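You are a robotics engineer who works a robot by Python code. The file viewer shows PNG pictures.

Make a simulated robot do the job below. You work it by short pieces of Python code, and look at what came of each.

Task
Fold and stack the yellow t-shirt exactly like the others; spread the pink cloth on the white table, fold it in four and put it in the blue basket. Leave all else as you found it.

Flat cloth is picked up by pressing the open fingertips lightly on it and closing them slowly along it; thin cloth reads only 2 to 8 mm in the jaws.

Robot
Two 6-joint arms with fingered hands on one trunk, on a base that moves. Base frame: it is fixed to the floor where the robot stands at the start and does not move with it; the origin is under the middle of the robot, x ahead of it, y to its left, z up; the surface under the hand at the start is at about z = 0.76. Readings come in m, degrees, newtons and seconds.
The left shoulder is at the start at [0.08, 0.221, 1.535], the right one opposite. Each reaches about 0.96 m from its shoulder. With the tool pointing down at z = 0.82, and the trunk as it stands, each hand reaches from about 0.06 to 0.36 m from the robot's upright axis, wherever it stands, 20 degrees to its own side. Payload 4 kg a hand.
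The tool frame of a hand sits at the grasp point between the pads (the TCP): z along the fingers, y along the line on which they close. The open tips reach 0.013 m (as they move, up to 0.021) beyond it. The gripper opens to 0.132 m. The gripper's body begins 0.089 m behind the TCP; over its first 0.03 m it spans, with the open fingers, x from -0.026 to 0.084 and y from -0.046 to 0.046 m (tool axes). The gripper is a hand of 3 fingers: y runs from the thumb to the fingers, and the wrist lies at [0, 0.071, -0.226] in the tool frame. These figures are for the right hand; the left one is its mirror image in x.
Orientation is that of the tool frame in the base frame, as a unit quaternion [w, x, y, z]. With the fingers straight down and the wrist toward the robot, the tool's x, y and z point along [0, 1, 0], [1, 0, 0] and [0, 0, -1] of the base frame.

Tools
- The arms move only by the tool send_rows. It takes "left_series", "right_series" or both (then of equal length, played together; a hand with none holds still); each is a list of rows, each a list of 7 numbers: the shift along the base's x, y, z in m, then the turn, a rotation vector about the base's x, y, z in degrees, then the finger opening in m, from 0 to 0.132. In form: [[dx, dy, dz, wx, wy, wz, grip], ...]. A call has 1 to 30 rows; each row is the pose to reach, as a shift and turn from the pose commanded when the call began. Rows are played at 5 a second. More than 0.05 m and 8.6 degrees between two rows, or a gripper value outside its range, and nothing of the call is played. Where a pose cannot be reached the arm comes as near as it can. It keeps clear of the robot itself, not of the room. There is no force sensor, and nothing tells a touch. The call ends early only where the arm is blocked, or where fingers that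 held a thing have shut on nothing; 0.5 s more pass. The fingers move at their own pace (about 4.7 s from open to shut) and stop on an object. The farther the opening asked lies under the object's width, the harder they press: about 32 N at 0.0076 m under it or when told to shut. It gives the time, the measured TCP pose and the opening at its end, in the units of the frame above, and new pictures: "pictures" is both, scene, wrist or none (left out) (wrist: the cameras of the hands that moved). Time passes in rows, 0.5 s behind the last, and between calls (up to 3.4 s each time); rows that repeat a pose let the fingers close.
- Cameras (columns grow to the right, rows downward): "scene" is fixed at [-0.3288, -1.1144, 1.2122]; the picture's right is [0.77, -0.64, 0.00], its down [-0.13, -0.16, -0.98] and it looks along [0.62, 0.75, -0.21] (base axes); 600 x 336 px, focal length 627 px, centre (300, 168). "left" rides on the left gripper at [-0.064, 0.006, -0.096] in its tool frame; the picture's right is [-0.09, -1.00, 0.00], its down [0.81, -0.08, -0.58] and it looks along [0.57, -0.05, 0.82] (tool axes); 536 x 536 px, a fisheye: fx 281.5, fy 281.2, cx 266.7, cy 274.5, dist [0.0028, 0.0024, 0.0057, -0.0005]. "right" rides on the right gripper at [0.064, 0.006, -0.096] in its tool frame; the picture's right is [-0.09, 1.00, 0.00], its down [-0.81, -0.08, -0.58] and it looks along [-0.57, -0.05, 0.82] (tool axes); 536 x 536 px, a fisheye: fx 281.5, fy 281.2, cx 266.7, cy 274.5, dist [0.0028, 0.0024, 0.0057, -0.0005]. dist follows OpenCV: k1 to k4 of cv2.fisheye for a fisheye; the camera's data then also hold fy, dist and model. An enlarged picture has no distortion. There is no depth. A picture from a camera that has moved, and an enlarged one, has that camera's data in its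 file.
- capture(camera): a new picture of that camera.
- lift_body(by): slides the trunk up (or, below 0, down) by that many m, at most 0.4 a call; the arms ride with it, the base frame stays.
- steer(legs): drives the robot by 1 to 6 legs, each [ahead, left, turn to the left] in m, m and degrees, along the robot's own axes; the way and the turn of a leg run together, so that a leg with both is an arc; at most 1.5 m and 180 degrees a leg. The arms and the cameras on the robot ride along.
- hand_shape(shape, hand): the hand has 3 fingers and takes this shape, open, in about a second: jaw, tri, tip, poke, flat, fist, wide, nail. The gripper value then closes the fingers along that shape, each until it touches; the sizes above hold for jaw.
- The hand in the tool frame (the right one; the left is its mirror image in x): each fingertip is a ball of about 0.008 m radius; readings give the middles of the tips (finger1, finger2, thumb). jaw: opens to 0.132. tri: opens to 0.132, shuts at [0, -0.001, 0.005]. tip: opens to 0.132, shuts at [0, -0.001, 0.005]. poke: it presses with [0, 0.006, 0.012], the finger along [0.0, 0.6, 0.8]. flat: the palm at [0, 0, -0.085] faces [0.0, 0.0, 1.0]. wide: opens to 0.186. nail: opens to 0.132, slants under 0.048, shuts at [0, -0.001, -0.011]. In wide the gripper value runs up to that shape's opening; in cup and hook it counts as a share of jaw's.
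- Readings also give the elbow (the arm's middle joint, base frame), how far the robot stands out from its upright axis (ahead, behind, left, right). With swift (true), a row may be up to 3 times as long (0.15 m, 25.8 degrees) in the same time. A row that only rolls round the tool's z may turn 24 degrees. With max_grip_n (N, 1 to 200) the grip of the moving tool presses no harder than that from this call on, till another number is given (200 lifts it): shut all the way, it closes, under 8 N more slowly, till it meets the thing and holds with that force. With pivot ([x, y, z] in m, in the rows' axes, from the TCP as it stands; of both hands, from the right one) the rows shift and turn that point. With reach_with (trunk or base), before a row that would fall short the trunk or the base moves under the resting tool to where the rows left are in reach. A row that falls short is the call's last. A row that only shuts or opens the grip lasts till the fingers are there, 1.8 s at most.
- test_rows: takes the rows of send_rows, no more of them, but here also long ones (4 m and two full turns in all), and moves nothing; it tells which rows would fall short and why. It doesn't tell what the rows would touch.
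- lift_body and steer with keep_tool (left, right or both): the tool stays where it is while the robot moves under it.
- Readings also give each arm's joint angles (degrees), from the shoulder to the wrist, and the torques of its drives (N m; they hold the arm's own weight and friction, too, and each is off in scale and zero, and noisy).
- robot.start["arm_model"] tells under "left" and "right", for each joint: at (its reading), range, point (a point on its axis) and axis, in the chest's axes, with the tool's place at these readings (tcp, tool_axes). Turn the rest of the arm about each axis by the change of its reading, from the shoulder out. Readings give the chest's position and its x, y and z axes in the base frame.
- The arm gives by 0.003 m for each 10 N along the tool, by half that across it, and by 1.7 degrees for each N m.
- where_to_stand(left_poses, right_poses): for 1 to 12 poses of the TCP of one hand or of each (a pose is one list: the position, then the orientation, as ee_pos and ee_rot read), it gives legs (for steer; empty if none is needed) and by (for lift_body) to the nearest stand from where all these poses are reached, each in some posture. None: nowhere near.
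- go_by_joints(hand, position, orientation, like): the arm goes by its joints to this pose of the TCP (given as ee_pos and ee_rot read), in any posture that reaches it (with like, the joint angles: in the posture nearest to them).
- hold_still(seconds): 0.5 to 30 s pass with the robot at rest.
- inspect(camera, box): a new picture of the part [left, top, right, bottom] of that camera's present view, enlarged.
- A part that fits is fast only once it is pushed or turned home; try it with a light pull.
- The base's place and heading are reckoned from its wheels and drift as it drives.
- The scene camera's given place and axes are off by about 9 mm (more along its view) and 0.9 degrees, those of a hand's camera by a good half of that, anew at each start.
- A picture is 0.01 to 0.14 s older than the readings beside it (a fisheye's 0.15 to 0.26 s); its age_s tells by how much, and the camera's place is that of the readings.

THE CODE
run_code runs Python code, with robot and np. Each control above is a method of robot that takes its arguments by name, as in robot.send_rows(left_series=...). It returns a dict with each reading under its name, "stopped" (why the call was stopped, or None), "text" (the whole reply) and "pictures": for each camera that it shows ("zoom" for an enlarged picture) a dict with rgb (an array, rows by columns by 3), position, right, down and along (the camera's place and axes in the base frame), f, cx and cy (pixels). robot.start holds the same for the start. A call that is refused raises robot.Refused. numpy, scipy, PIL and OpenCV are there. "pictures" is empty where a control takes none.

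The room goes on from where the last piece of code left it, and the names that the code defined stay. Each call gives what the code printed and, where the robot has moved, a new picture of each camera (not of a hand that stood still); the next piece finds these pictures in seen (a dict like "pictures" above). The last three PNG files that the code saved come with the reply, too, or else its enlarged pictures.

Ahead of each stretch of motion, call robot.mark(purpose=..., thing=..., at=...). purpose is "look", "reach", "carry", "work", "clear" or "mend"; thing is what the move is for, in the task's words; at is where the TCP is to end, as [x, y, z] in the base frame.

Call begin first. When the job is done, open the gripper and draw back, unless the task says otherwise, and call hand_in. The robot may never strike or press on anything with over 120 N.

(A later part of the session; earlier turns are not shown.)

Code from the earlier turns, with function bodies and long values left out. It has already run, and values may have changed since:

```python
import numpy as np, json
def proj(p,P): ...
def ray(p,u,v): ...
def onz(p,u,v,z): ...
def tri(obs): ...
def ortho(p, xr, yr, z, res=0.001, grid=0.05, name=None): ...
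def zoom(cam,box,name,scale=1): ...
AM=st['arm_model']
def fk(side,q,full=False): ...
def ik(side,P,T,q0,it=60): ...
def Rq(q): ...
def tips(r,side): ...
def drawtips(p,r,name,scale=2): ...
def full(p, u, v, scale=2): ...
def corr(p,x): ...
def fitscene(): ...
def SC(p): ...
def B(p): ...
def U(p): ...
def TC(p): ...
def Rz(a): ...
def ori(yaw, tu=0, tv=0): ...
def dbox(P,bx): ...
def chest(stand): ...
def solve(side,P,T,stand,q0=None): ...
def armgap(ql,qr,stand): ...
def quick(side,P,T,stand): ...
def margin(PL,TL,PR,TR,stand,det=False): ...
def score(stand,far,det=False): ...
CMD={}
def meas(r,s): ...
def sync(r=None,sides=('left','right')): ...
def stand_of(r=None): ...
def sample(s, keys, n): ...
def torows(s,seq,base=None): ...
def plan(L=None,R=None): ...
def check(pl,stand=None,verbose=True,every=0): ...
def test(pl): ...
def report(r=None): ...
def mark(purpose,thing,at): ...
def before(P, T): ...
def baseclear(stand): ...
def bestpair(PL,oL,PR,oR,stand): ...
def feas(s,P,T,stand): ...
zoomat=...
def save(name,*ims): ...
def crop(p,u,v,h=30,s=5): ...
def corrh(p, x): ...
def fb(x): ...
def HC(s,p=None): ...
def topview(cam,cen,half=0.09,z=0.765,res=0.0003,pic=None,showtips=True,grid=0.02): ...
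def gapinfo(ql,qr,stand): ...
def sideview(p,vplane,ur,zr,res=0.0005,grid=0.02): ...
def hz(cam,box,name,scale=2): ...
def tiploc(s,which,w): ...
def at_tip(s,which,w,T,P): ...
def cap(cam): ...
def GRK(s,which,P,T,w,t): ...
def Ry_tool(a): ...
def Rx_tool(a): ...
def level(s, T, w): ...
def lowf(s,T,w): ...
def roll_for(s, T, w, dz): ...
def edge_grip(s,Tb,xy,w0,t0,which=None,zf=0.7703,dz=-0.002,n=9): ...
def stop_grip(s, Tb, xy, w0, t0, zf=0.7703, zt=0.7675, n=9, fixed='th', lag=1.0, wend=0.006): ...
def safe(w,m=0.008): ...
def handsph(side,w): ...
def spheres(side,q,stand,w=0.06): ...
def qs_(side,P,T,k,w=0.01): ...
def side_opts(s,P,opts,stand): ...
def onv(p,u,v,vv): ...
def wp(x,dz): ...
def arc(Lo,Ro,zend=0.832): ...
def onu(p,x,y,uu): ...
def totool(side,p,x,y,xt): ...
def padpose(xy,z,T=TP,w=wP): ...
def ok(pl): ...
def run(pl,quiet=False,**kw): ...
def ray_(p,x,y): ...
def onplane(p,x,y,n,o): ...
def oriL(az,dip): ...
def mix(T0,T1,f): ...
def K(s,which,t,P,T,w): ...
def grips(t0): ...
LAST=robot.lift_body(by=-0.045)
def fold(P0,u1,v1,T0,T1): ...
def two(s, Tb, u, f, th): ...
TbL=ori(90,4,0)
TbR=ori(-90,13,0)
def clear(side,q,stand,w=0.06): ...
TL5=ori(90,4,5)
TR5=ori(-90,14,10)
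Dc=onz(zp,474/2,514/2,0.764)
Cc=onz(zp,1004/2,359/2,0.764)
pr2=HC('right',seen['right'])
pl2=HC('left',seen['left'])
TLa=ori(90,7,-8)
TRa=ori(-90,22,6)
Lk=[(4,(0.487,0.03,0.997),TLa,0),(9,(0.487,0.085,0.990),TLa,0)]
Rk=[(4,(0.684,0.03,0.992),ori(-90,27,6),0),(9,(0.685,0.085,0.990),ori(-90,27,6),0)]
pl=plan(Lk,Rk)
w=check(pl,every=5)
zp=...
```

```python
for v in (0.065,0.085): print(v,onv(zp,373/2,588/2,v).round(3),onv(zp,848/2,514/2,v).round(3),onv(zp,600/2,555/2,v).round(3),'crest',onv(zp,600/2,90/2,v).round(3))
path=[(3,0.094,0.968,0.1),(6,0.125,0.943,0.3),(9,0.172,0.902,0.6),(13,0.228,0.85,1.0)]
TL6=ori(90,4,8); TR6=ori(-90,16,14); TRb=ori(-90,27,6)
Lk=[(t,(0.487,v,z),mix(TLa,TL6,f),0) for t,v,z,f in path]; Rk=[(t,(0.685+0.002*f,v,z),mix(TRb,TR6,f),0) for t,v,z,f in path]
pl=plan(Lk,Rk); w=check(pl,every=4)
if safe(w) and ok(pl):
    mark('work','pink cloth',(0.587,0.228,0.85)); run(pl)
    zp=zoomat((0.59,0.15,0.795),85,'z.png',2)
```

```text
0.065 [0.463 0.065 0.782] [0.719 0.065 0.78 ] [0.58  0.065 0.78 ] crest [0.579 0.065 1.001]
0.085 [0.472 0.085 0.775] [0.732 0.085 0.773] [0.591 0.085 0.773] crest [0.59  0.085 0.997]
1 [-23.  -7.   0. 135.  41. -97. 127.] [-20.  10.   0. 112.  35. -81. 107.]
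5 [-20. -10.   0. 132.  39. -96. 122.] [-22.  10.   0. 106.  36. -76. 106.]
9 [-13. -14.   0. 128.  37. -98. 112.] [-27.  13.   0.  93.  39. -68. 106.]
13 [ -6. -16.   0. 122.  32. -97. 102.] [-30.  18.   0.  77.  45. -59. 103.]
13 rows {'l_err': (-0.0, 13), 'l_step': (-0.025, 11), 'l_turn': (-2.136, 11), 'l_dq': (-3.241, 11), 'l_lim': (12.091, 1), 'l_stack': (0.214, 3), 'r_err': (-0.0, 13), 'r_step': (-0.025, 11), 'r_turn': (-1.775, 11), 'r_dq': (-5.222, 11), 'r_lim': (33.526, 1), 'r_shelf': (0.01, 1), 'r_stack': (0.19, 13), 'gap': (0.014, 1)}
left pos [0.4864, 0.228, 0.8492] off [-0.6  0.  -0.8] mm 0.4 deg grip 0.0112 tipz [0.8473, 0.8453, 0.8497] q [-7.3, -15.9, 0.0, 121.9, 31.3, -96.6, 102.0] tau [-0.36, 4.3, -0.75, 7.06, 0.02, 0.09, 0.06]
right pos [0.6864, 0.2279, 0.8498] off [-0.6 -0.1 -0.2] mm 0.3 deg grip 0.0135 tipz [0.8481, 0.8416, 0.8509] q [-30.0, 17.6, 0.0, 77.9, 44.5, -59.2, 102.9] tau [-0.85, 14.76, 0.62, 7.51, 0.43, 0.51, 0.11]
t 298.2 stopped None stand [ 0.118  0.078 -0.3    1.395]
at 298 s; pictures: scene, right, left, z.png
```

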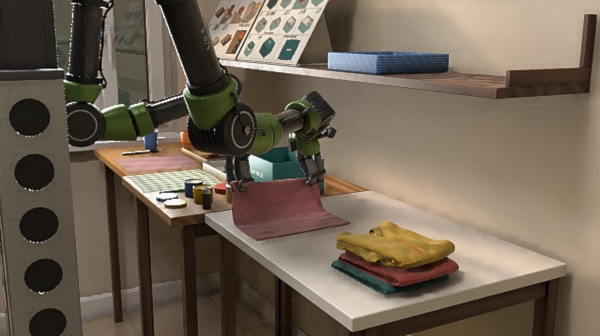

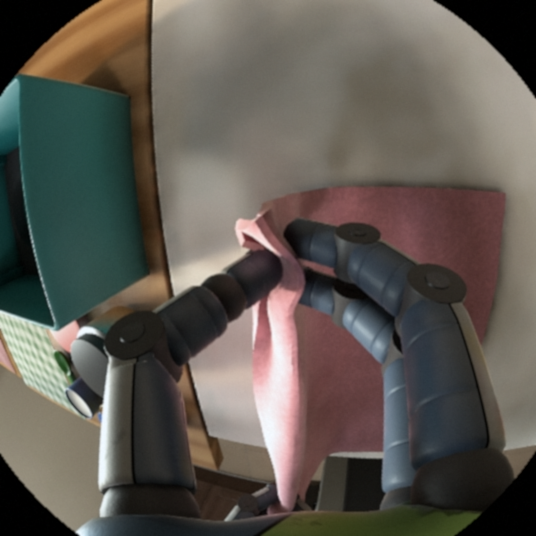

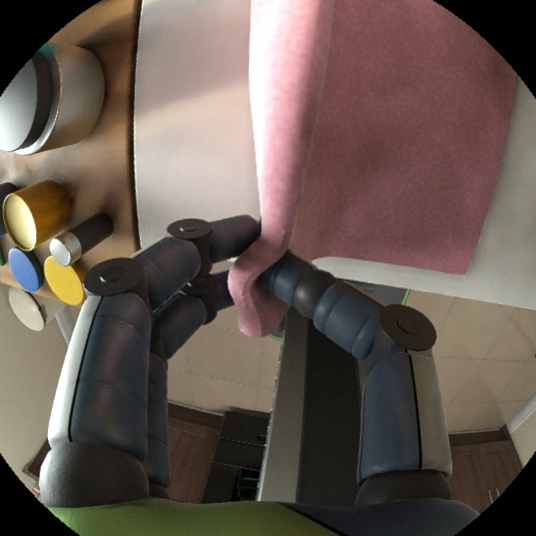

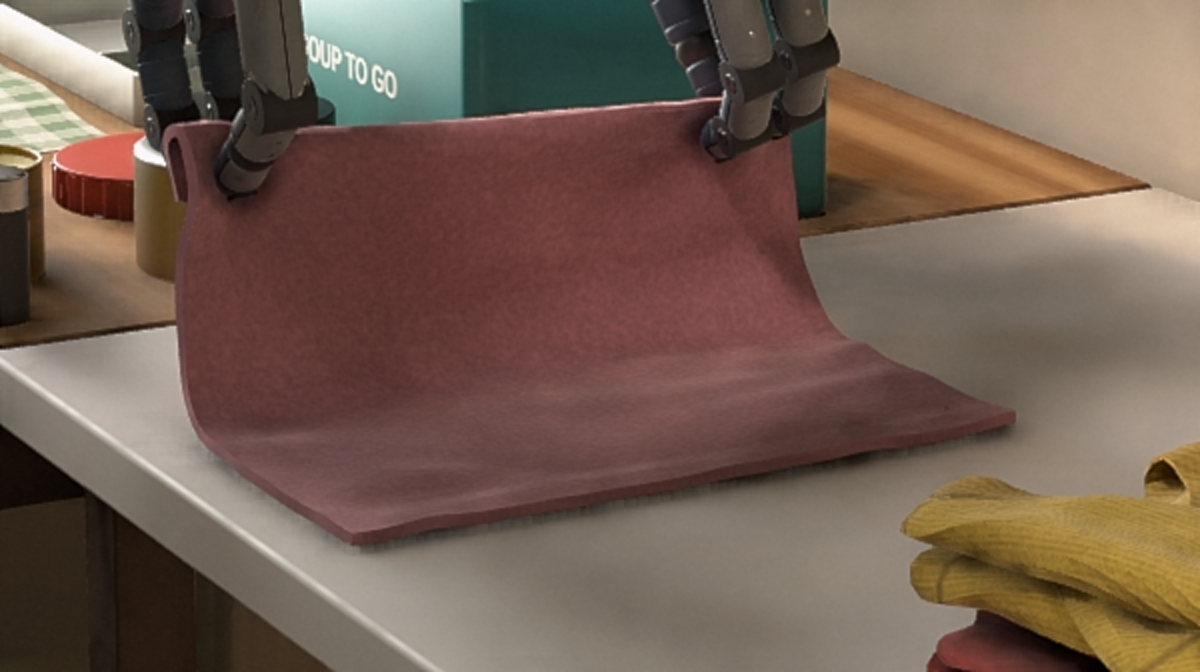

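```python
Dc=onz(zp,355/2,534/2,0.764); Cc=onz(zp,1015/2,411/2,0.764); print(Dc.round(3),Cc.round(3))
pr2=HC('right',seen['right']); pl2=HC('left',seen['left']); Dh=onz(pl2,465,274,0.764); Ch=onz(pr2,504,192,0.764); print(Dh.round(3),Ch.round(3))
vD=(Dc[1]+Dh[1])/2; vC=(Cc[1]+Ch[1])/2
uL=(Dc[0]+Dh[0])/2+0.029; uR=(Cc[0]+Ch[0])/2-0.031; print(vD,vC,uL,uR)
TL7=ori(90,4,45); TR7=ori(-90,13,44)
def fold(s,u1,vE,T1,Tb):
    P0,T0=CMD[s]
    pts=[(4,vE+0.105,0.845,0.35),(8,vE+0.068,0.818,0.75),(11,vE+0.056,0.795,1.0)]
    k=[(t,(P0[0]+(u1-P0[0])*f,v,z),mix(T0,T1,f),0) for t,v,z,f in pts]
    for t,lo,up in [(18,(vE+0.036,0.7765),(vE+0.075,0.814)),(23,(vE-0.008,0.7765),(vE+0.042,0.797)),(27,(vE-0.042,0.779),(vE+0.012,0.783)),(30,(vE-0.046,0.805),(vE+0.008,0.805))]:
        k.append((t,*(two(s,Tb,u1,up,lo) if s=='left' else two(s,Tb,u1,lo,up))))
    return k
Lk=fold('left',uL,vD,TL7,TbL); Rk=fold('right',uR,vC,TR7,TbR)
print([round(k[3],3) for k in Lk],[round(k[3],3) for k in Rk])
pl=plan(Lk,Rk); w=check(pl,every=4)
if safe(w) and w['r_stack'][0]>0.012 and ok(pl):
    mark('work','pink cloth',((uL+uR)/2,vD+0.056,0.795)); run(pl)
    zp=zoomat((0.59,0.12,0.785),85,'z.png',2)
```

```text
[0.465 0.081 0.764] [0.727 0.094 0.764]
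[0.461 0.075 0.764] [0.72  0.084 0.764]
0.0783910021891943 0.08908453456994281 0.49219633748130687 0.6922124218726894
[0, 0, 0, 0.037, 0.037, 0.037, 0.037] [0, 0, 0, 0.036, 0.036, 0.037, 0.037]
1 [ -8. -16.   0. 122.  30. -96. 103.] [-30.  18.   0.  77.  47. -59. 101.]
5 [-29. -10.   0. 115.  12. -95. 120.] [-21.  14.   0.  75.  66. -63.  86.]
9 [-41.  -2.   0.  99.  -2. -94. 130.] [-13.  15.   0.  62.  85. -69.  67.]
13 [-45.   2.   0.  92.  -7. -95. 134.] [-10.  19.   0.  52.  90. -74.  60.]
17 [-45.   2.   0.  91.  -7. -95. 135.] [-10.  19.   0.  53.  87. -76.  60.]
21 [-43.  -0.   0.  97.   1. -90. 133.] [-12.  16.   0.  65.  72. -72.  72.]
25 [-37.  -6.   0. 102.  19. -78. 125.] [-16.  13.   0.  75.  47. -69.  90.]
29 [-32.  -8.   0. 106.  30. -75. 120.] [-20.  14.   0.  80.  32. -72. 101.]
30 [-32.  -8.   0. 107.  31. -76. 120.] [-20.  14.   0.  81.  31. -73. 102.]
30 rows {'l_err': (-0.0, 30), 'l_step': (-0.015, 3), 'l_turn': (-5.83, 22), 'l_dq': (-6.142, 3), 'l_lim': (18.679, 1), 'l_stack': (0.103, 28), 'r_err': (-0.0, 30), 'r_step': (-0.013, 6), 'r_turn': (-5.737, 22), 'r_dq': (-6.728, 22), 'r_lim': (38.564, 17), 'r_shelf': (0.076, 30), 'r_stack': (0.03, 11), 'gap': (0.013, 18)}
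left pos [0.4915, 0.0584, 0.8098] off [-0.7 -1.3 -0.1] mm 0.2 deg grip 0.0363 tipz [0.8057, 0.8043, 0.8052] q [-33.0, -7.9, 0.0, 107.4, 30.1, -75.6, 120.2] tau [0.35, 6.2, -0.66, 7.7, 0.15, 0.29, -0.02]
right pos [0.6921, 0.0687, 0.8109] off [-0.1 -1.2  0.1] mm 0.4 deg grip 0.035 tipz [0.8089, 0.8036, 0.8048] q [-19.3, 13.3, 0.0, 82.5, 31.2, -73.1, 101.8] tau [-0.3, 12.25, 0.63, 7.67, 0.23, 0.36, 0.14]
t 304.8 stopped None stand [ 0.118  0.078 -0.3    1.395]
at 305 s; pictures: scene, right, left, z.png
```

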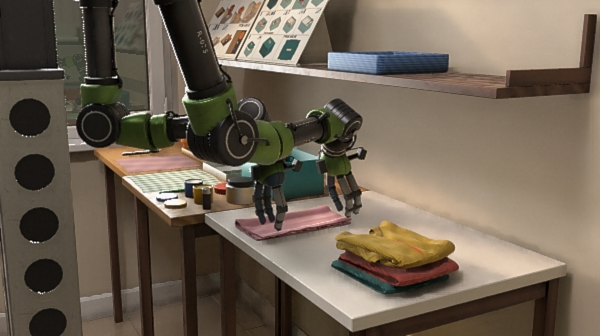

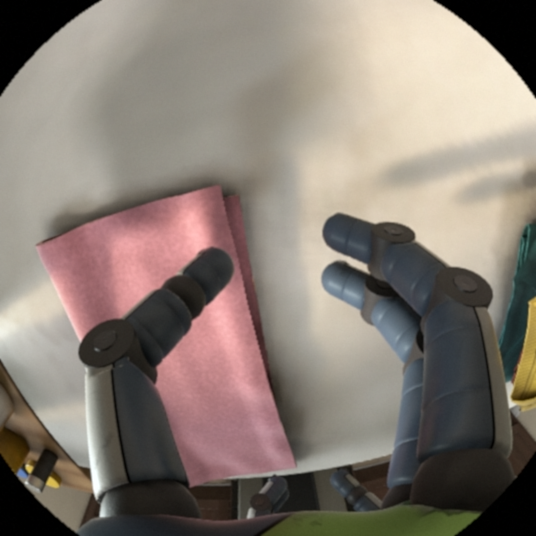

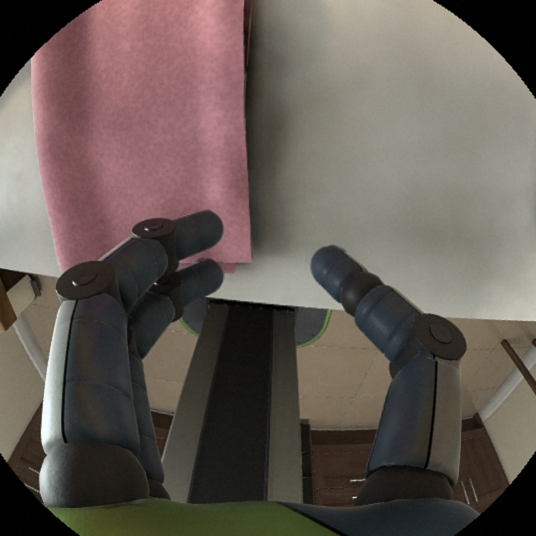

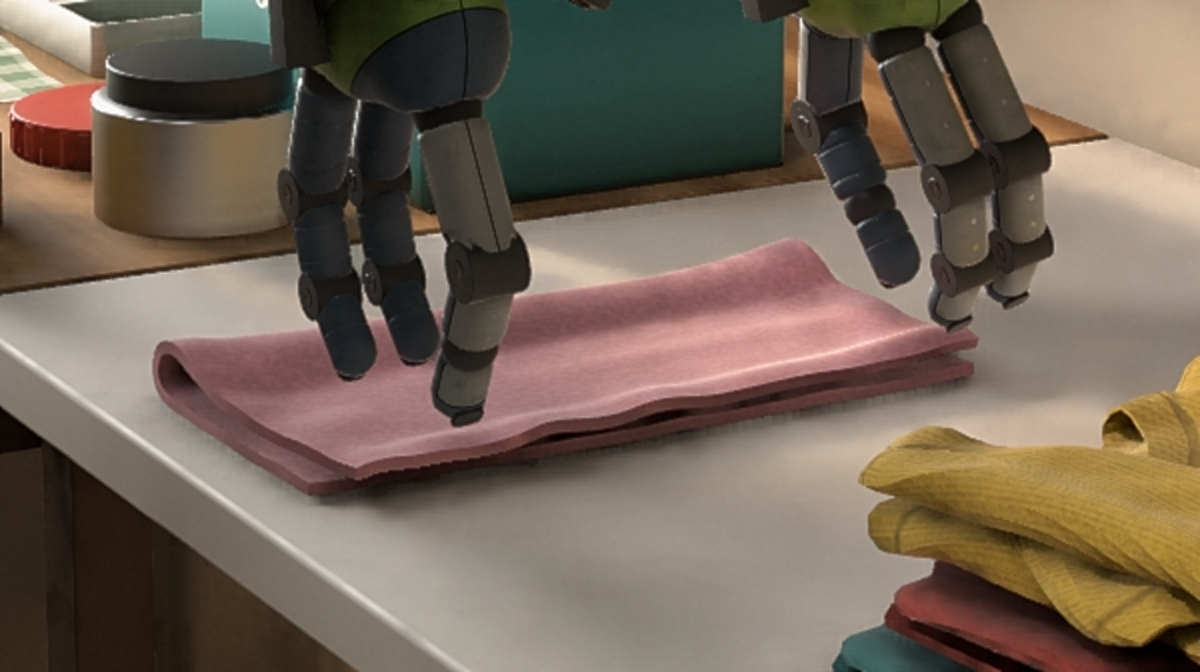

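```python
pr_=cap('right'); pl_=cap('left')
save('t.png',topview('left',(0.59,0.14),half=(0.16,0.11),z=0.768,res=0.0004,pic=pl_,showtips=False),topview('right',(0.59,0.14),half=(0.16,0.11),z=0.768,res=0.0004,pic=pr_,showtips=False))
print(AM['left']['range'],AM['right']['range'])
qL=np.array(LAST['left_joint angles'],float); qR=np.array(LAST['right_joint angles'],float)
def T2(yaw,tu): return Rz(3)@ori(yaw,tu,0)
for st in [(0.118,0.078,-0.3,1.395),(0.118,-0.05,0,1.395),(0.118,-0.15,0,1.395),(0.118,-0.25,0,1.395),(0.1,-0.1,20,1.395),(0.118,0.078,20,1.395),(0.118,0.078,-20,1.395)]:
    out=[]
    for s,yaw,q0 in(('left',180,np.array([0,0,0,90,-20,-70,160.])),('left',0,np.array([0,10,0,70,40,-100,10.])),('right',-180,np.array([-20,10,0,70,-20,-70,160.])),('right',0,np.array([-20,10,0,70,40,-100,10.]))):
        q1,e1=solve(s,np.array([0.705,0.152,0.778]),T2(yaw,0),st,q0); q2,e2=solve(s,np.array([0.51,0.14,0.80]),T2(yaw,40),st,q1)
        out.append(f"{s[0]}{yaw}: {e1:.3f} {q1.round(0)[[1,3,5,6]]} {e2:.3f} {q2.round(0)[[1,3,5,6]]}")
    print(st); print('   '+'\n   '.join(out))
```

```text
[[-107.0, 107.0], [-66.0, 124.0], [0.0, 0.0], [2.0, 147.0], [-164.0, 164.0], [-115.0, 115.0], [-172.0, 172.0]] [[-107.0, 107.0], [-66.0, 124.0], [0.0, 0.0], [2.0, 147.0], [-164.0, 164.0], [-115.0, 115.0], [-172.0, 172.0]]
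(0.118, 0.078, -0.3, 1.395)
   l180: 0.194 [ 15.  77. -55. 172.] 0.518 [-12. 101. -68. 172.]
   l0: 0.000 [  42.   30. -111.   17.] 0.000 [-17. 112. -95.  40.]
   r-180: 0.265 [ 29.  56. -52. 172.] 0.522 [  2.  86. -70. 172.]
   r0: 0.038 [  51.   17. -104.   23.] 0.000 [ -4. 100. -96.  48.]
(0.118, -0.05, 0, 1.395)
   l180: 0.085 [  9.  83. -52. 172.] 0.528 [-28. 113. -52. 172.]
   l0: 0.013 [  36.   41. -115.    5.] 0.000 [-24. 117. -93.  12.]
   r-180: 0.374 [ 53.  16. -41. 172.] 0.698 [ 46.  14. -71. 172.]
   r0: 0.090 [  53.   17. -101.   31.] 0.000 [ 13.  80. -93.  58.]
(0.118, -0.15, 0, 1.395)
   l180: 0.000 [ 10.  82. -52. 171.] 0.000 [-36. 108. -25.  69.]
   l0: 0.003 [  38.   37. -115.   -6.] 0.000 [-23. 117. -93. -13.]
   r-180: 0.442 [ 53.  19. -42. 171.] 0.686 [ 54.   3. -76. 172.]
   r0: 0.140 [ 55.  17. -99.  36.] 0.000 [ 29.  56. -85.  63.]
(0.118, -0.25, 0, 1.395)
   l180: 0.000 [ 14.  76. -53. 156.] 0.000 [-26. 103. -51.  81.]
   l0: 0.001 [  51.   12. -102.  -13.] 0.000 [-16. 111. -95. -34.]
   r-180: 0.435 [ 62.   3. -33. 172.] 0.773 [ 47.  17. -80. 168.]
   r0: 0.176 [ 51.  27. -89.  41.] 0.027 [ 51.  17. -68.  67.]
(0.1, -0.1, 20, 1.395)
   l180: 0.056 [ 26.  58. -44. 172.] 0.000 [-24. 101.   5. 117.]
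   l0: 0.057 [  52.   17. -107.    1.] 0.000 [-10. 106. -96.   3.]
   r-180: 0.426 [ 55.  12. -44. 172.] 0.707 [ 42.  21. -77. 172.]
   r0: 0.063 [  52.   17. -100.   34.] 0.000 [ 10.  83. -94.  65.]
(0.118, 0.078, 20, 1.395)
   l180: 0.203 [ 30.  53. -47. 172.] 0.501 [ -5.  95. -57. 172.]
   l0: 0.056 [  50.   21. -108.   16.] 0.000 [ -5. 101. -96.  34.]
   r-180: 0.249 [ 13.  80. -60. 172.] 0.529 [ -6.  95. -79. 172.]
   r0: 0.004 [  34.   45. -115.   26.] 0.000 [-15. 111. -95.  55.]
(0.118, 0.078, -20, 1.395)
   l180: 0.173 [  2.  93. -57. 172.] 0.540 [-20. 107. -79. 172.]
   l0: 0.069 [  22.   64. -115.   18.] 0.000 [-29. 120. -91.  42.]
   r-180: 0.326 [ 51.  17. -35. 172.] 0.521 [  9.  78. -60. 172.]
   r0: 0.098 [  53.   17. -105.   21.] 0.000 [  6.  89. -95.  41.]
at 305 s; pictures: t.png
```

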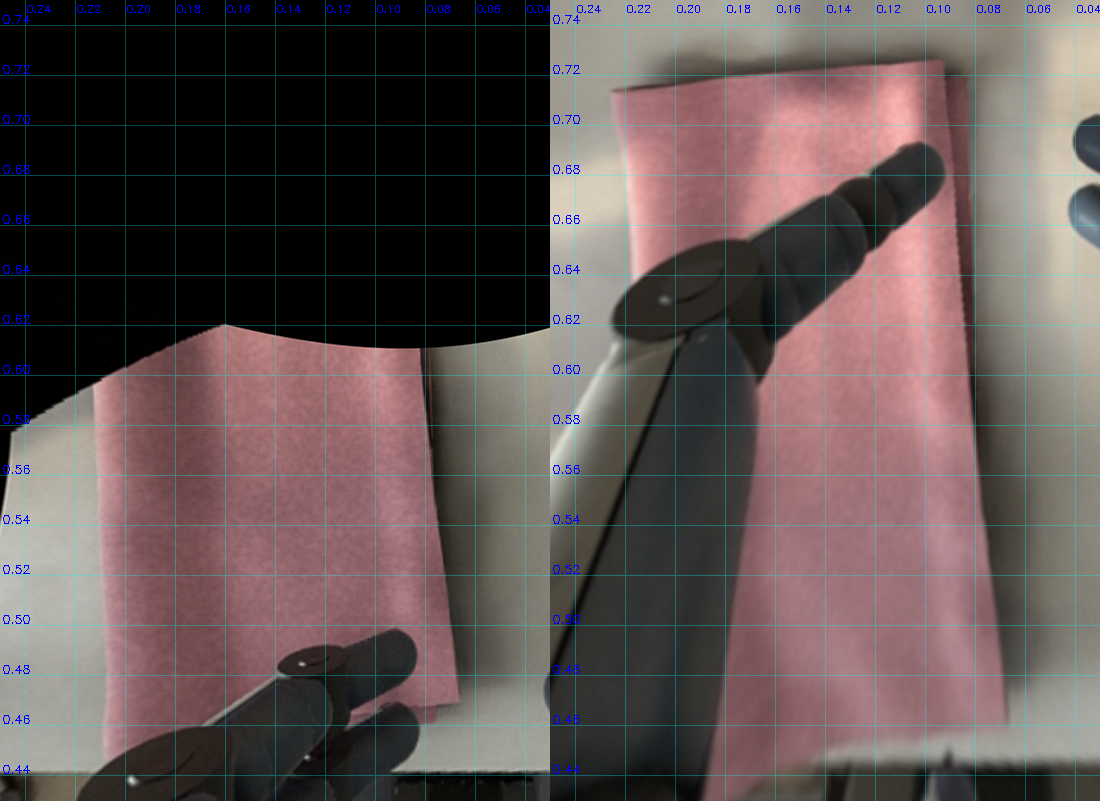

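```python
q0=np.array([0,10,0,70,40,-100,10.])
for ub,vb in [(0.118,0.078),(0.15,0.078),(0.15,0.02),(0.19,0.02),(0.19,-0.03),(0.23,0.0)]:
  for zt in (1.395,1.45,1.50):
    st=(ub,vb,-0.3,zt); o=[]
    for yaw,tu in((0,-5),(10,-5)):
        q1,e1=solve('left',np.array([0.700,0.155,0.778]),T2(yaw,tu),st,q0); o.append(f"{e1:.3f} {q1.round(0)[[1,3,5]]} sh{clear('left',q1,st,0.04)['shelf']}")
    q2,e2=solve('left',np.array([0.51,0.14,0.80]),T2(0,40),st,q1)
    print(st,' | '.join(o),'end',round(e2,3),q2.round(0))
```

```text
(0.118, 0.078, -0.3, 1.395) 0.007 [  48.   18. -109.] sh0.029 | 0.002 [  51.   12. -104.] sh0.022 end 0.0 [-36. -17.   0. 112.   0. -95.  40.]
(0.118, 0.078, -0.3, 1.45) 0.035 [  44.   20. -106.] sh0.019 | 0.033 [ 49.   8. -98.] sh0.012 end 1.18 [ -26.  124.    0.    2.   55. -102. -172.]
(0.118, 0.078, -0.3, 1.5) 0.063 [ 45.  10. -96.] sh0.01 | 0.060 [ 45.  10. -94.] sh0.012 end 1.221 [ -25.  124.    0.    2.   56. -102. -172.]
(0.15, 0.078, -0.3, 1.395) 0.026 [  37.   39. -115.] sh0.044 | 0.017 [  35.   41. -115.] sh0.046 end 0.0 [-41. -20.   0. 115.   0. -94.  44.]
(0.15, 0.078, -0.3, 1.45) 0.014 [  43.   17. -104.] sh0.018 | 0.011 [  43.   17. -102.] sh0.018 end 0.0 [-41. -19.   0. 105.   0. -85.  44.]
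(0.15, 0.078, -0.3, 1.5) 0.042 [ 44.  10. -96.] sh0.005 | 0.040 [ 44.  10. -94.] sh0.005 end 1.226 [ -26.  124.    0.    2.   55. -100. -172.]
(0.15, 0.02, -0.3, 1.395) 0.051 [  33.   45. -115.] sh0.047 | 0.043 [  32.   46. -115.] sh0.049 end 0.0 [-29. -26.   0. 118.   0. -93.  32.]
(0.15, 0.02, -0.3, 1.45) 0.004 [  43.   16. -104.] sh0.016 | 0.001 [  45.   12. -100.] sh0.011 end 0.0 [-29. -24.   0. 108.   0. -84.  32.]
(0.15, 0.02, -0.3, 1.5) 0.034 [ 42.  12. -96.] sh0.006 | 0.033 [ 43.  11. -95.] sh0.005 end 1.23 [ -18.  124.    0.    2.   65. -112. -172.]
(0.19, 0.02, -0.3, 1.395) 0.094 [  24.   61. -115.] sh0.052 | 0.081 [  24.   61. -115.] sh0.054 end 0.0 [-35. -31.   0. 121.   0. -90.  38.]
(0.19, 0.02, -0.3, 1.45) 0.006 [  28.   43. -115.] sh0.039 | 0.000 [  28.   45. -115.] sh0.04 end 0.0 [-35. -29.   0. 111.   0. -82.  38.]
(0.19, 0.02, -0.3, 1.5) 0.009 [ 38.  17. -99.] sh0.006 | 0.005 [ 38.  17. -98.] sh0.007 end 0.0 [-35. -27.   0. 101.   0. -74.  38.]
(0.19, -0.03, -0.3, 1.395) 0.105 [  23.   63. -115.] sh0.051 | 0.096 [  23.   63. -115.] sh0.053 end 0.0 [-20. -35.   0. 123.   0. -88.  23.]
(0.19, -0.03, -0.3, 1.45) 0.016 [  27.   45. -115.] sh0.041 | 0.011 [  27.   46. -115.] sh0.042 end 0.0 [-20. -33.   0. 113.   0. -80.  23.]
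(0.19, -0.03, -0.3, 1.5) 0.003 [ 38.  16. -99.] sh0.004 | 0.002 [ 40.  12. -96.] sh0.0 end 0.0 [-20. -30.   0. 103.   0. -73.  23.]
(0.23, 0.0, -0.3, 1.395) 0.128 [  16.   73. -115.] sh0.053 | 0.113 [  16.   74. -115.] sh0.056 end 0.0 [-38. -38.   0. 125.   0. -87.  41.]
(0.23, 0.0, -0.3, 1.45) 0.046 [  19.   59. -115.] sh0.046 | 0.037 [  18.   59. -115.] sh0.047 end 0.0 [-38. -36.   0. 114.   0. -78.  41.]
(0.23, 0.0, -0.3, 1.5) 0.000 [  24.   41. -110.] sh0.027 | 0.000 [  23.   42. -109.] sh0.029 end 0.0 [-38. -33.   0. 104.   0. -71.  41.]
at 305 s; pictures: none, as the robot has not moved
```

```python
def foldposes(tend=35):
    ps=[((0.700,0.155,0.778),0),((0.70,0.155,0.778),10),((0.675,0.153,0.83),12),((0.61,0.15,0.865),18),((0.55,0.145,0.84),27),((0.512,0.143,0.805),tend),((0.47,0.14,0.80),20),((0.44,0.14,0.795),5)]
    out=[]
    for (p0,t0),(p1,t1) in zip(ps[:-1],ps[1:]):
        for f in (0,0.33,0.67): out.append((np.array(p0)+(np.array(p1)-p0)*f,T2(180,t0+(t1-t0)*f)))
    return out
def elbow(side,q,st):
    c,r=spheres(side,q,st,0.03); return c
for st in [(0.118,-0.2,0,1.395),(0.06,-0.2,0,1.395),(0.03,-0.2,0,1.36),(0.03,-0.28,0,1.36),(0.0,-0.2,0,1.33),(0.03,-0.2,15,1.36),(0.05,-0.15,25,1.36)]:
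    q=np.array([10,10,0,80,-20,-55,160.]); rows=[]
    for P,T in foldposes():
        qn,e=solve('left',P,T,st,q); rows.append(np.r_[e,np.abs(qn-q).max(),qn]); q=qn
    R=np.array(rows); print(st,'err',R[:,0].max().round(3),'dq',R[1:,1].max().round(0),'q2min',R[:,3].min().round(0),'q4',R[:,5].min().round(0),R[:,5].max().round(0),'|q6|min',np.abs(R[:,7]).min().round(0),'q7max',R[:,8].max().round(0),'end',R[15,2:].round(0))
```

```text
(0.118, -0.2, 0, 1.395) err 0.0 dq 13.0 q2min -32.0 q4 80.0 119.0 |q6|min 35.0 q7max 162.0 end [ 42. -31.   0. 109.  80. -38.  91.]
(0.06, -0.2, 0, 1.395) err 0.0 dq 14.0 q2min -25.0 q4 67.0 114.0 |q6|min 28.0 q7max 164.0 end [ 31. -24.   0. 105.  74. -28. 100.]
(0.03, -0.2, 0, 1.36) err 0.0 dq 13.0 q2min -21.0 q4 66.0 117.0 |q6|min 28.0 q7max 166.0 end [ 28. -21.   0. 109.  60. -28. 117.]
(0.03, -0.28, 0, 1.36) err 0.0 dq 9.0 q2min -14.0 q4 58.0 112.0 |q6|min 41.0 q7max 155.0 end [ 42. -14.   0. 104.  67. -41. 108.]
(0.0, -0.2, 0, 1.33) err 0.0 dq 10.0 q2min -17.0 q4 62.0 119.0 |q6|min 29.0 q7max 167.0 end [ 25. -17.   0. 111.  47. -29. 131.]
(0.03, -0.2, 15, 1.36) err 0.0 dq 12.0 q2min -14.0 q4 45.0 111.0 |q6|min 22.0 q7max 168.0 end [  5. -13.   0. 103.  47. -22. 131.]
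(0.05, -0.15, 25, 1.36) err 0.015 dq 8.0 q2min -13.0 q4 38.0 110.0 |q6|min 16.0 q7max 172.0 end [-16. -12.   0. 102.  22. -16. 157.]
at 305 s; pictures: none, as the robot has not moved
```

```python
Rk=[(3,CMD['right'][0]+[-0.003,-0.005,0.04],None,None),(12,(0.58,-0.15,0.97),ori(-90,28,0),0.05)]
Lk=[(3,CMD['left'][0]+[0.003,0.005,0.035],None,None),(6,(0.50,0.10,0.87),ori(100,4,0),None),(15,(0.62,0.15,0.875),ori(135,6,0),0.042)]
pl=plan(Lk,Rk); w=check(pl,every=4)
st0=stand_of(); tgt=(0.04,-0.245)
d=Rz(-st0[2])[:2,:2]@(np.array(tgt)-np.array(st0[:2])); print(d,[round(baseclear((st0[0]+(tgt[0]-st0[0])*f,st0[1]+(tgt[1]-st0[1])*f,0)),3) for f in(0,.5,1)])
if safe(w) and ok(pl):
    mark('reach','pink cloth',(0.70,0.155,0.778)); run(pl)
    LAST=robot.steer(legs=[[round(float(d[0]),3),round(float(d[1]),3),0]],keep_tool='left'); sync(); report()
    pl_=cap('left')
    save('t.png',topview('left',(0.60,0.145),half=(0.17,0.12),z=0.768,res=0.0004,pic=pl_,showtips=False))
```

```text
1 [-32.  -8.   0. 108.  30. -77. 120.] [-20.  14.   0.  83.  31. -74. 103.]
5 [-27. -10.   0. 118.  31. -82. 125.] [-17.   9.   0.  99.  31. -84. 105.]
9 [-20. -10.   0. 119.  27. -76. 134.] [  3.  -6.   0. 125.  41. -96.  91.]
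13 [-16.  -4.   0. 112.  20. -69. 146.] [  15.   -9.    0.  131.   47. -102.   83.]
15 [-15.  -2.   0. 111.  18. -68. 149.] [  15.   -9.    0.  131.   47. -102.   83.]
15 rows {'l_err': (-0.0, 15), 'l_step': (-0.02, 11), 'l_turn': (-5.181, 10), 'l_dq': (-3.27, 11), 'l_lim': (23.317, 15), 'l_stack': (0.105, 1), 'r_err': (-0.0, 15), 'r_step': (-0.043, 8), 'r_turn': (-2.576, 8), 'r_dq': (-7.318, 6), 'r_lim': (12.779, 12), 'r_shelf': (0.058, 3), 'r_stack': (0.066, 7), 'gap': (0.022, 4)}
[-0.077 -0.323] [np.float64(0.052), np.float64(0.09), np.float64(0.122)]
left pos [0.6198, 0.1487, 0.8749] off [-0.2 -1.3 -0.1] mm 0.4 deg grip 0.0409 tipz [0.8674, 0.8671, 0.8722] q [-16.2, -1.8, 0.0, 110.7, 18.2, -68.1, 148.8] tau [-0.15, 8.49, -0.71, 7.96, -0.08, 0.65, -0.01]
right pos [0.5798, -0.1505, 0.9697] off [-0.2 -0.5 -0.3] mm 0.1 deg grip 0.0485 tipz [0.9701, 0.9593, 0.9656] q [16.2, -9.2, 0.0, 131.4, 47.5, -102.7, 82.6] tau [-0.66, 4.9, 0.54, 6.82, 0.42, 0.52, 0.04]
t 308.7 stopped None stand [ 0.118  0.078 -0.3    1.395]
left pos [0.6225, 0.1532, 0.8744] off [0. 0. 0.] mm 0.0 deg grip 0.0413 tipz [0.8669, 0.8666, 0.8717] q [27.6, 15.8, 0.0, 88.9, 40.8, -85.9, 109.4] tau [0.65, 14.75, -0.81, 7.4, 0.25, 0.35, -0.02]
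right pos [0.5029, -0.4678, 0.9696] off [0. 0. 0.] mm 0.0 deg grip 0.0485 tipz [0.9701, 0.9592, 0.9654] q [16.1, -9.3, 0.0, 131.5, 47.5, -102.6, 82.6] tau [-0.58, 4.3, 0.62, 7.07, 0.4, 0.5, 0.07]
t 315.8 stopped None stand [ 0.041 -0.233 -0.3    1.395]
at 316 s; pictures: scene, right, left, t.png
```

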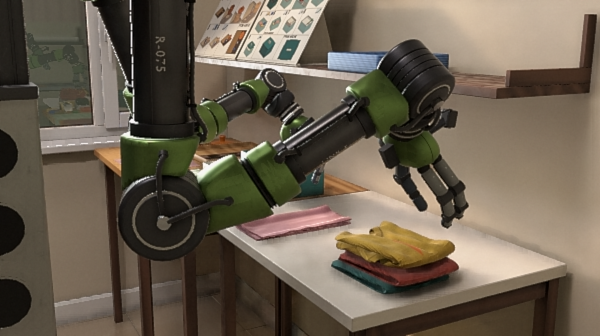

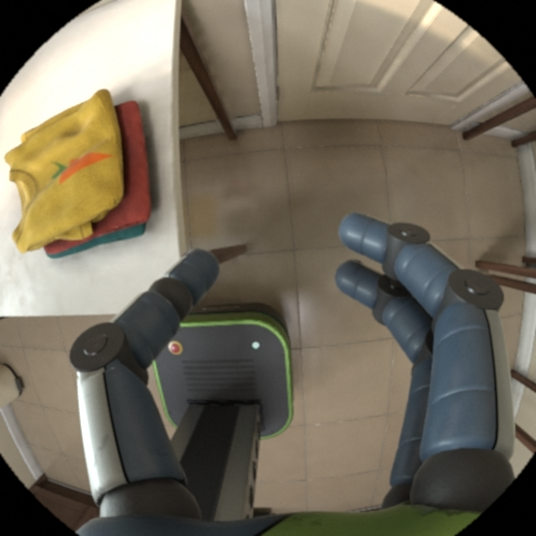

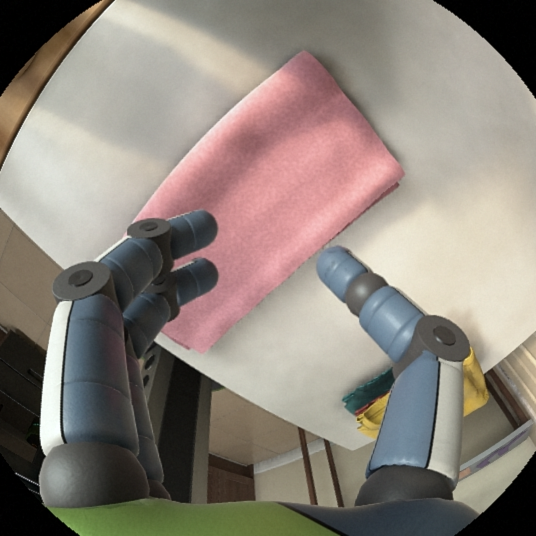

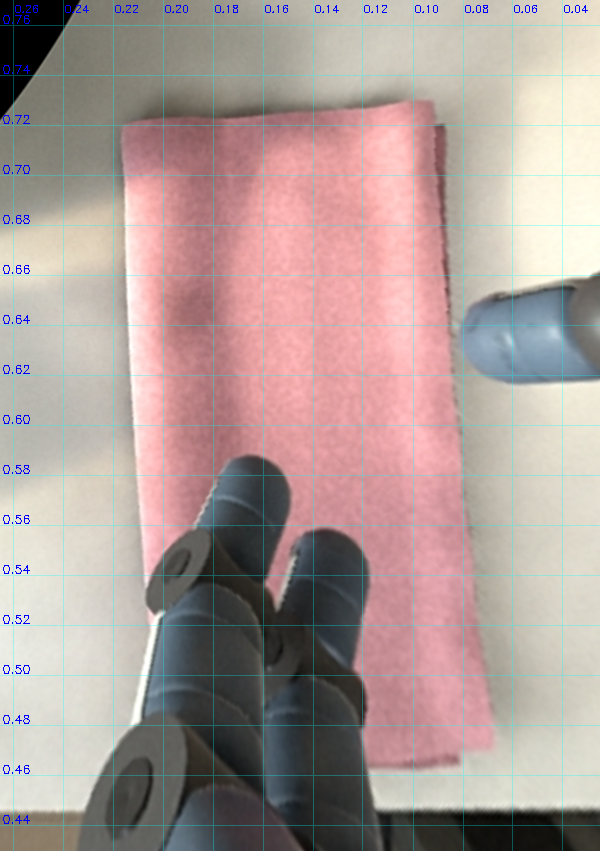

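```python
Tb=T2(180,0); w0=0.056
gl=stop_grip('left',Tb,(0.662,0.150),w0,13,zf=0.7738,zt=0.7675,n=12,fixed='f',wend=0.019)
tl=gl[-1][0]; Pe,Te=gl[-1][1],gl[-1][2]
gl=[(7,gl[1][1]+[-0.006,0,0.04],T2(176,-3),w0)]+gl+[(30,Pe+[-0.004,0,0.022],Te,0)]
pl=plan(gl,None); w=check(pl,every=5)
if safe(w) and ok(pl):
    mark('reach','pink cloth',Pe); run(pl)
    zp=zoomat((0.63,0.15,0.79),70,'z.png',2)
```

```text
left open [[0.6614, 0.162, 0.7738], [0.6626, 0.138, 0.7738], [0.7346, 0.1538, 0.7675]] shut [[0.6614, 0.162, 0.7738], [0.6626, 0.138, 0.7738], [0.6974, 0.1519, 0.7675]]
1 [ 27.  16.   0.  88.  40. -84. 111.] [  17.   -9.    0.  131.   48. -103.   82.]
6 [ 19.  24.   0.  70.  17. -59. 152.] [  17.   -9.    0.  131.   48. -103.   82.]
11 [ 17.  29.   0.  54.  10. -51. 162.] [  17.   -9.    0.  131.   48. -103.   82.]
16 [ 17.  29.   0.  53.  10. -51. 162.] [  17.   -9.    0.  131.   48. -103.   82.]
21 [ 17.  30.   0.  52.   8. -54. 163.] [  17.   -9.    0.  131.   48. -103.   82.]
26 [ 17.  31.   0.  51.   8. -55. 163.] [  17.   -9.    0.  131.   48. -103.   82.]
30 [ 17.  29.   0.  58.   8. -60. 164.] [  17.   -9.    0.  131.   48. -103.   82.]
30 rows {'l_err': (-0.0, 30), 'l_step': (-0.018, 4), 'l_turn': (-9.16, 4), 'l_dq': (-9.789, 5), 'l_lim': (8.306, 30), 'l_shelf': (0.069, 30), 'l_stack': (0.2, 18), 'gap': (0.331, 1)}
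NOT RUN ['l_turn']
at 316 s; pictures: none, as the robot has not moved
```

```python
gl=stop_grip('left',Tb,(0.662,0.150),w0,13,zf=0.7738,zt=0.7675,n=12,fixed='f',wend=0.019)
gl=[(8,gl[1][1]+[-0.004,0,0.03],T2(177,-3),w0)]+gl+[(30,Pe+[-0.004,0,0.022],Te,0)]
pl=plan(gl,None); w=check(pl)
if safe(w) and ok(pl):
    mark('reach','pink cloth',Pe); run(pl)
    zp=zoomat((0.63,0.15,0.79),70,'z.png',2)
```

```text
left open [[0.6614, 0.162, 0.7738], [0.6626, 0.138, 0.7738], [0.7346, 0.1538, 0.7675]] shut [[0.6614, 0.162, 0.7738], [0.6626, 0.138, 0.7738], [0.6974, 0.1519, 0.7675]]
30 rows {'l_err': (-0.0, 30), 'l_step': (-0.017, 5), 'l_turn': (-8.144, 5), 'l_dq': (-8.631, 6), 'l_lim': (8.306, 30), 'l_shelf': (0.069, 30), 'l_stack': (0.2, 18), 'gap': (0.33, 3)}
left pos [0.6756, 0.1506, 0.7968] off [-0.6 -0.3 -0.4] mm 0.2 deg grip 0.0129 tipz [0.7955, 0.7948, 0.795] q [17.7, 28.4, 0.0, 59.5, 7.8, -60.2, 163.5] tau [0.36, 18.65, -0.75, 7.39, -0.19, 0.3, 0.02]
right pos [0.5026, -0.4679, 0.9696] off [-0.3 -0.1  0. ] mm 0.0 deg grip 0.0485 tipz [0.9701, 0.9592, 0.9654] q [16.2, -9.4, 0.0, 131.6, 47.5, -102.6, 82.6] tau [-0.73, 4.95, 0.61, 6.44, 0.42, 0.55, 0.07]
t 323.0 stopped None stand [ 0.041 -0.233 -0.3    1.395]
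at 323 s; pictures: scene, left, z.png
```

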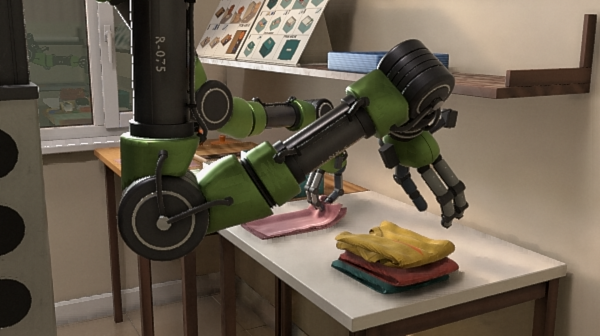

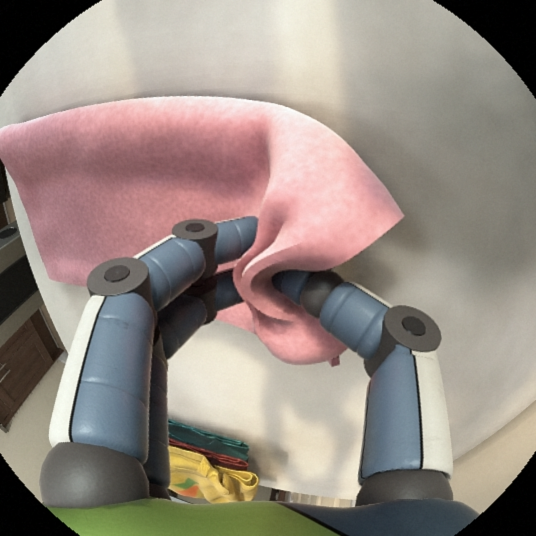

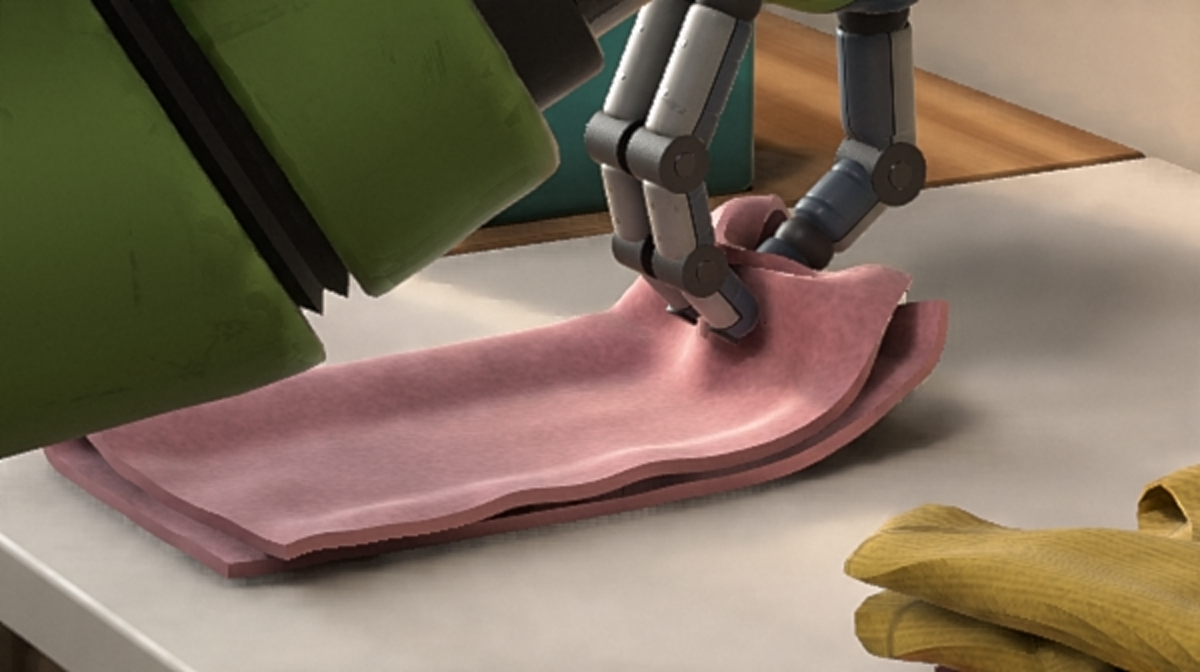

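```python
print(onz(zp,228/2,564/2,0.764).round(3),onz(zp,286/2,545/2,0.768).round(3))
Lk=[(4,(0.652,0.150,0.832),T2(180,-2),0),(8,(0.605,0.148,0.853),T2(180,10),0),(12,(0.555,0.145,0.842),T2(180,24),0),(15,(0.528,0.144,0.820),T2(180,33),0)]
pl=plan(Lk,None); w=check(pl,every=3)
if safe(w) and ok(pl):
    mark('work','pink cloth',Lk[-1][1]); run(pl)
    zp=zoomat((0.55,0.14,0.79),60,'z.png',2)
    pl_=cap('left')
    save('t.png',topview('left',(0.55,0.145),half=(0.12,0.12),z=0.768,res=0.0003,pic=pl_))
```

```text
[0.479 0.084 0.764] [0.494 0.08  0.768]
1 [ 18.  28.   0.  61.   8. -60. 164.] [  17.   -9.    0.  131.   48. -103.   82.]
4 [ 19.  18.   0.  80.  11. -61. 162.] [  17.   -9.    0.  131.   48. -103.   82.]
7 [ 22.   7.   0.  95.  16. -58. 159.] [  17.   -9.    0.  131.   48. -103.   82.]
10 [ 26.  -4.   0. 104.  25. -48. 150.] [  17.   -9.    0.  131.   48. -103.   82.]
13 [ 31. -13.   0. 106.  45. -37. 130.] [  17.   -9.    0.  131.   48. -103.   82.]
15 [ 34. -17.   0. 104.  63. -33. 112.] [  17.   -9.    0.  131.   48. -103.   82.]
15 rows {'l_err': (-0.0, 15), 'l_step': (-0.014, 14), 'l_turn': (-3.764, 13), 'l_dq': (-11.687, 14), 'l_lim': (8.429, 1), 'l_shelf': (0.071, 1), 'l_stack': (0.209, 1), 'gap': (0.268, 15)}
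left pos [0.5274, 0.1437, 0.8204] off [-0.6 -0.3  0.4] mm 0.2 deg grip 0.0119 tipz [0.8143, 0.8145, 0.8245] q [34.3, -16.7, 0.0, 104.0, 63.0, -33.6, 111.4] tau [-0.15, 4.77, -0.72, 7.67, 0.21, 0.51, 0.03]
right pos [0.503, -0.4681, 0.9695] off [ 0.1 -0.3 -0.1] mm 0.0 deg grip 0.0485 tipz [0.97, 0.9591, 0.9653] q [16.1, -9.2, 0.0, 131.3, 47.5, -102.6, 82.7] tau [-0.66, 4.67, 0.5, 6.87, 0.42, 0.52, 0.04]
t 326.4 stopped None stand [ 0.041 -0.233 -0.3    1.395]
at 326 s; pictures: scene, left, z.png, t.png
```

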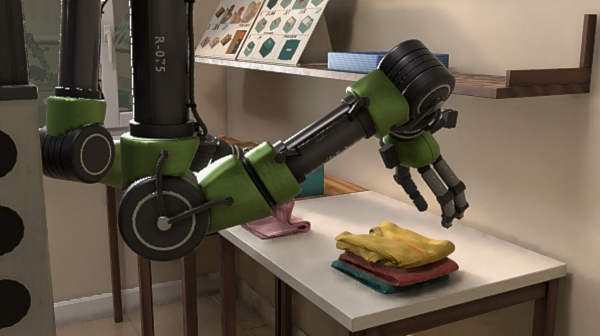

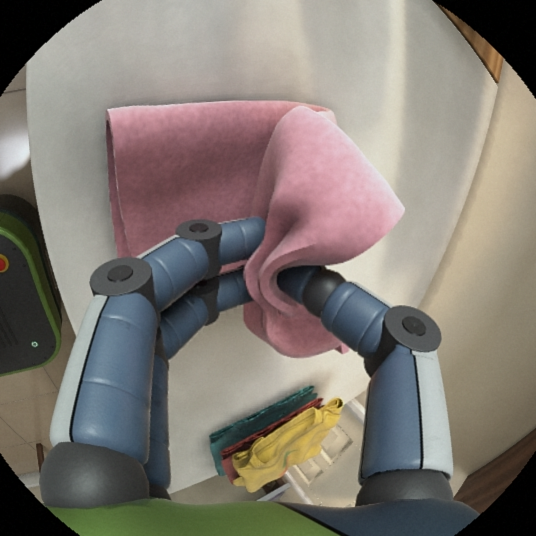

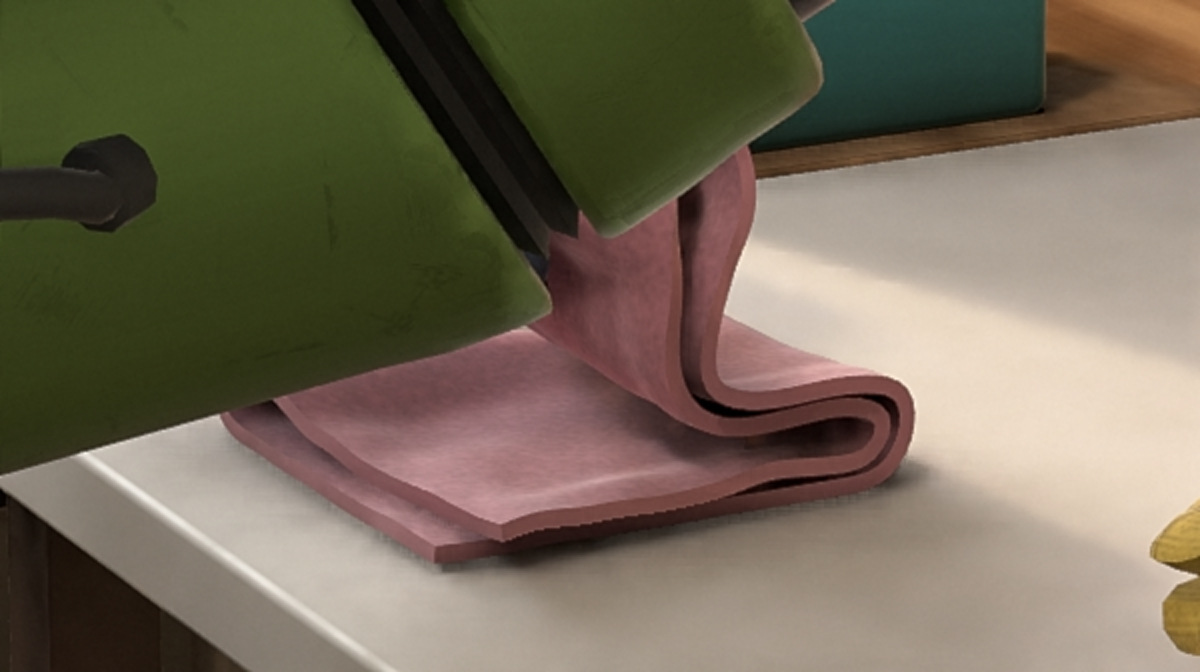

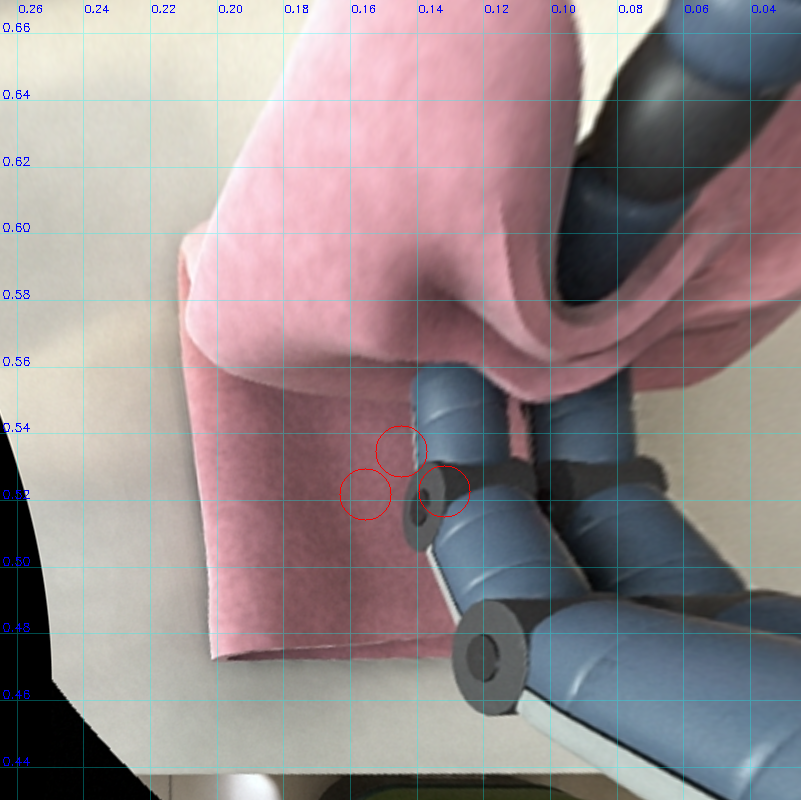

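```python
def two_u(v,f,th,Tb=T2(180,0),s='left'):
    w=abs(f[0]-th[0])-0.017
    for _ in range(4):
        T=roll_for(s,Tb,w,th[1]-f[1]); d=T@(tiploc(s,'f',w)-tiploc(s,'th',w)); w+=abs(f[0]-th[0])-abs(d[0])
    T=roll_for(s,Tb,w,th[1]-f[1]); P=np.array([th[0],0,th[1]])-T@tiploc(s,'th',w); P[1]=v
    return P,T,float(w)
Lk=[(4,(0.521,0.143,0.802),T2(180,45),0),(11,*two_u(0.143,(0.503,0.786),(0.543,0.824))),(16,*two_u(0.142,(0.462,0.786),(0.513,0.805))),(20,*two_u(0.141,(0.432,0.789),(0.486,0.793))),(24,*two_u(0.141,(0.434,0.83),(0.488,0.832)))]
print([(np.round(k[1],3).tolist(),round(k[3],3)) for k in Lk])
pl=plan(Lk,None); w=check(pl,every=3)
if safe(w) and ok(pl):
    mark('work','pink cloth',Lk[0][1]); run(pl)
    zp=zoomat((0.55,0.14,0.79),60,'z.png',2)
    pl_=cap('left')
    save('t.png',topview('left',(0.54,0.145),half=(0.11,0.11),z=0.778,res=0.0003,pic=pl_))
```

```text
[([0.521, 0.143, 0.802], 0), ([0.52, 0.143, 0.808], 0.038), ([0.486, 0.142, 0.8], 0.037), ([0.458, 0.141, 0.795], 0.037), ([0.46, 0.141, 0.835], 0.037)]
1 [ 34. -17.   0. 103.  68. -32. 106.] [  17.   -9.    0.  131.   48. -103.   82.]
4 [ 38. -19.   0.  95. 101. -35.  73.] [  17.   -9.    0.  131.   48. -103.   82.]
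7 [ 38. -19.   0.  96.  99. -35.  75.] [  17.   -9.    0.  131.   48. -103.   82.]
10 [ 38. -19.   0.  97.  95. -34.  79.] [  17.   -9.    0.  131.   48. -103.   82.]
13 [ 37. -19.   0. 101.  77. -33.  97.] [  17.   -9.    0.  131.   48. -103.   82.]
16 [ 34. -17.   0. 107.  41. -42. 131.] [  17.   -9.    0.  131.   48. -103.   82.]
19 [ 31. -14.   0. 109.  24. -55. 145.] [  17.   -9.    0.  131.   48. -103.   82.]
22 [ 30. -12.   0. 112.  20. -62. 150.] [  17.   -9.    0.  131.   48. -103.   82.]
24 [ 30. -12.   0. 114.  19. -66. 151.] [  17.   -9.    0.  131.   48. -103.   82.]
24 rows {'l_err': (-0.0, 24), 'l_step': (-0.014, 22), 'l_turn': (-5.991, 15), 'l_dq': (-14.302, 14), 'l_lim': (20.655, 24), 'l_stack': (0.207, 3), 'gap': (0.256, 4)}
left pos [0.4599, 0.141, 0.8355] off [-0.5 -0.   0. ] mm 0.4 deg grip 0.0366 tipz [0.8301, 0.8299, 0.832] q [30.7, -11.8, 0.0, 114.7, 19.3, -66.0, 150.9] tau [-0.18, 6.28, -0.92, 7.56, -0.08, 0.46, 0.06]
right pos [0.5026, -0.4681, 0.9696] off [-0.3 -0.3  0. ] mm 0.0 deg grip 0.0485 tipz [0.9701, 0.9592, 0.9654] q [16.1, -9.2, 0.0, 131.4, 47.5, -102.6, 82.7] tau [-0.73, 4.47, 0.49, 6.92, 0.43, 0.54, 0.07]
t 331.8 stopped None stand [ 0.041 -0.233 -0.3    1.395]
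at 332 s; pictures: scene, left, z.png, t.png
```

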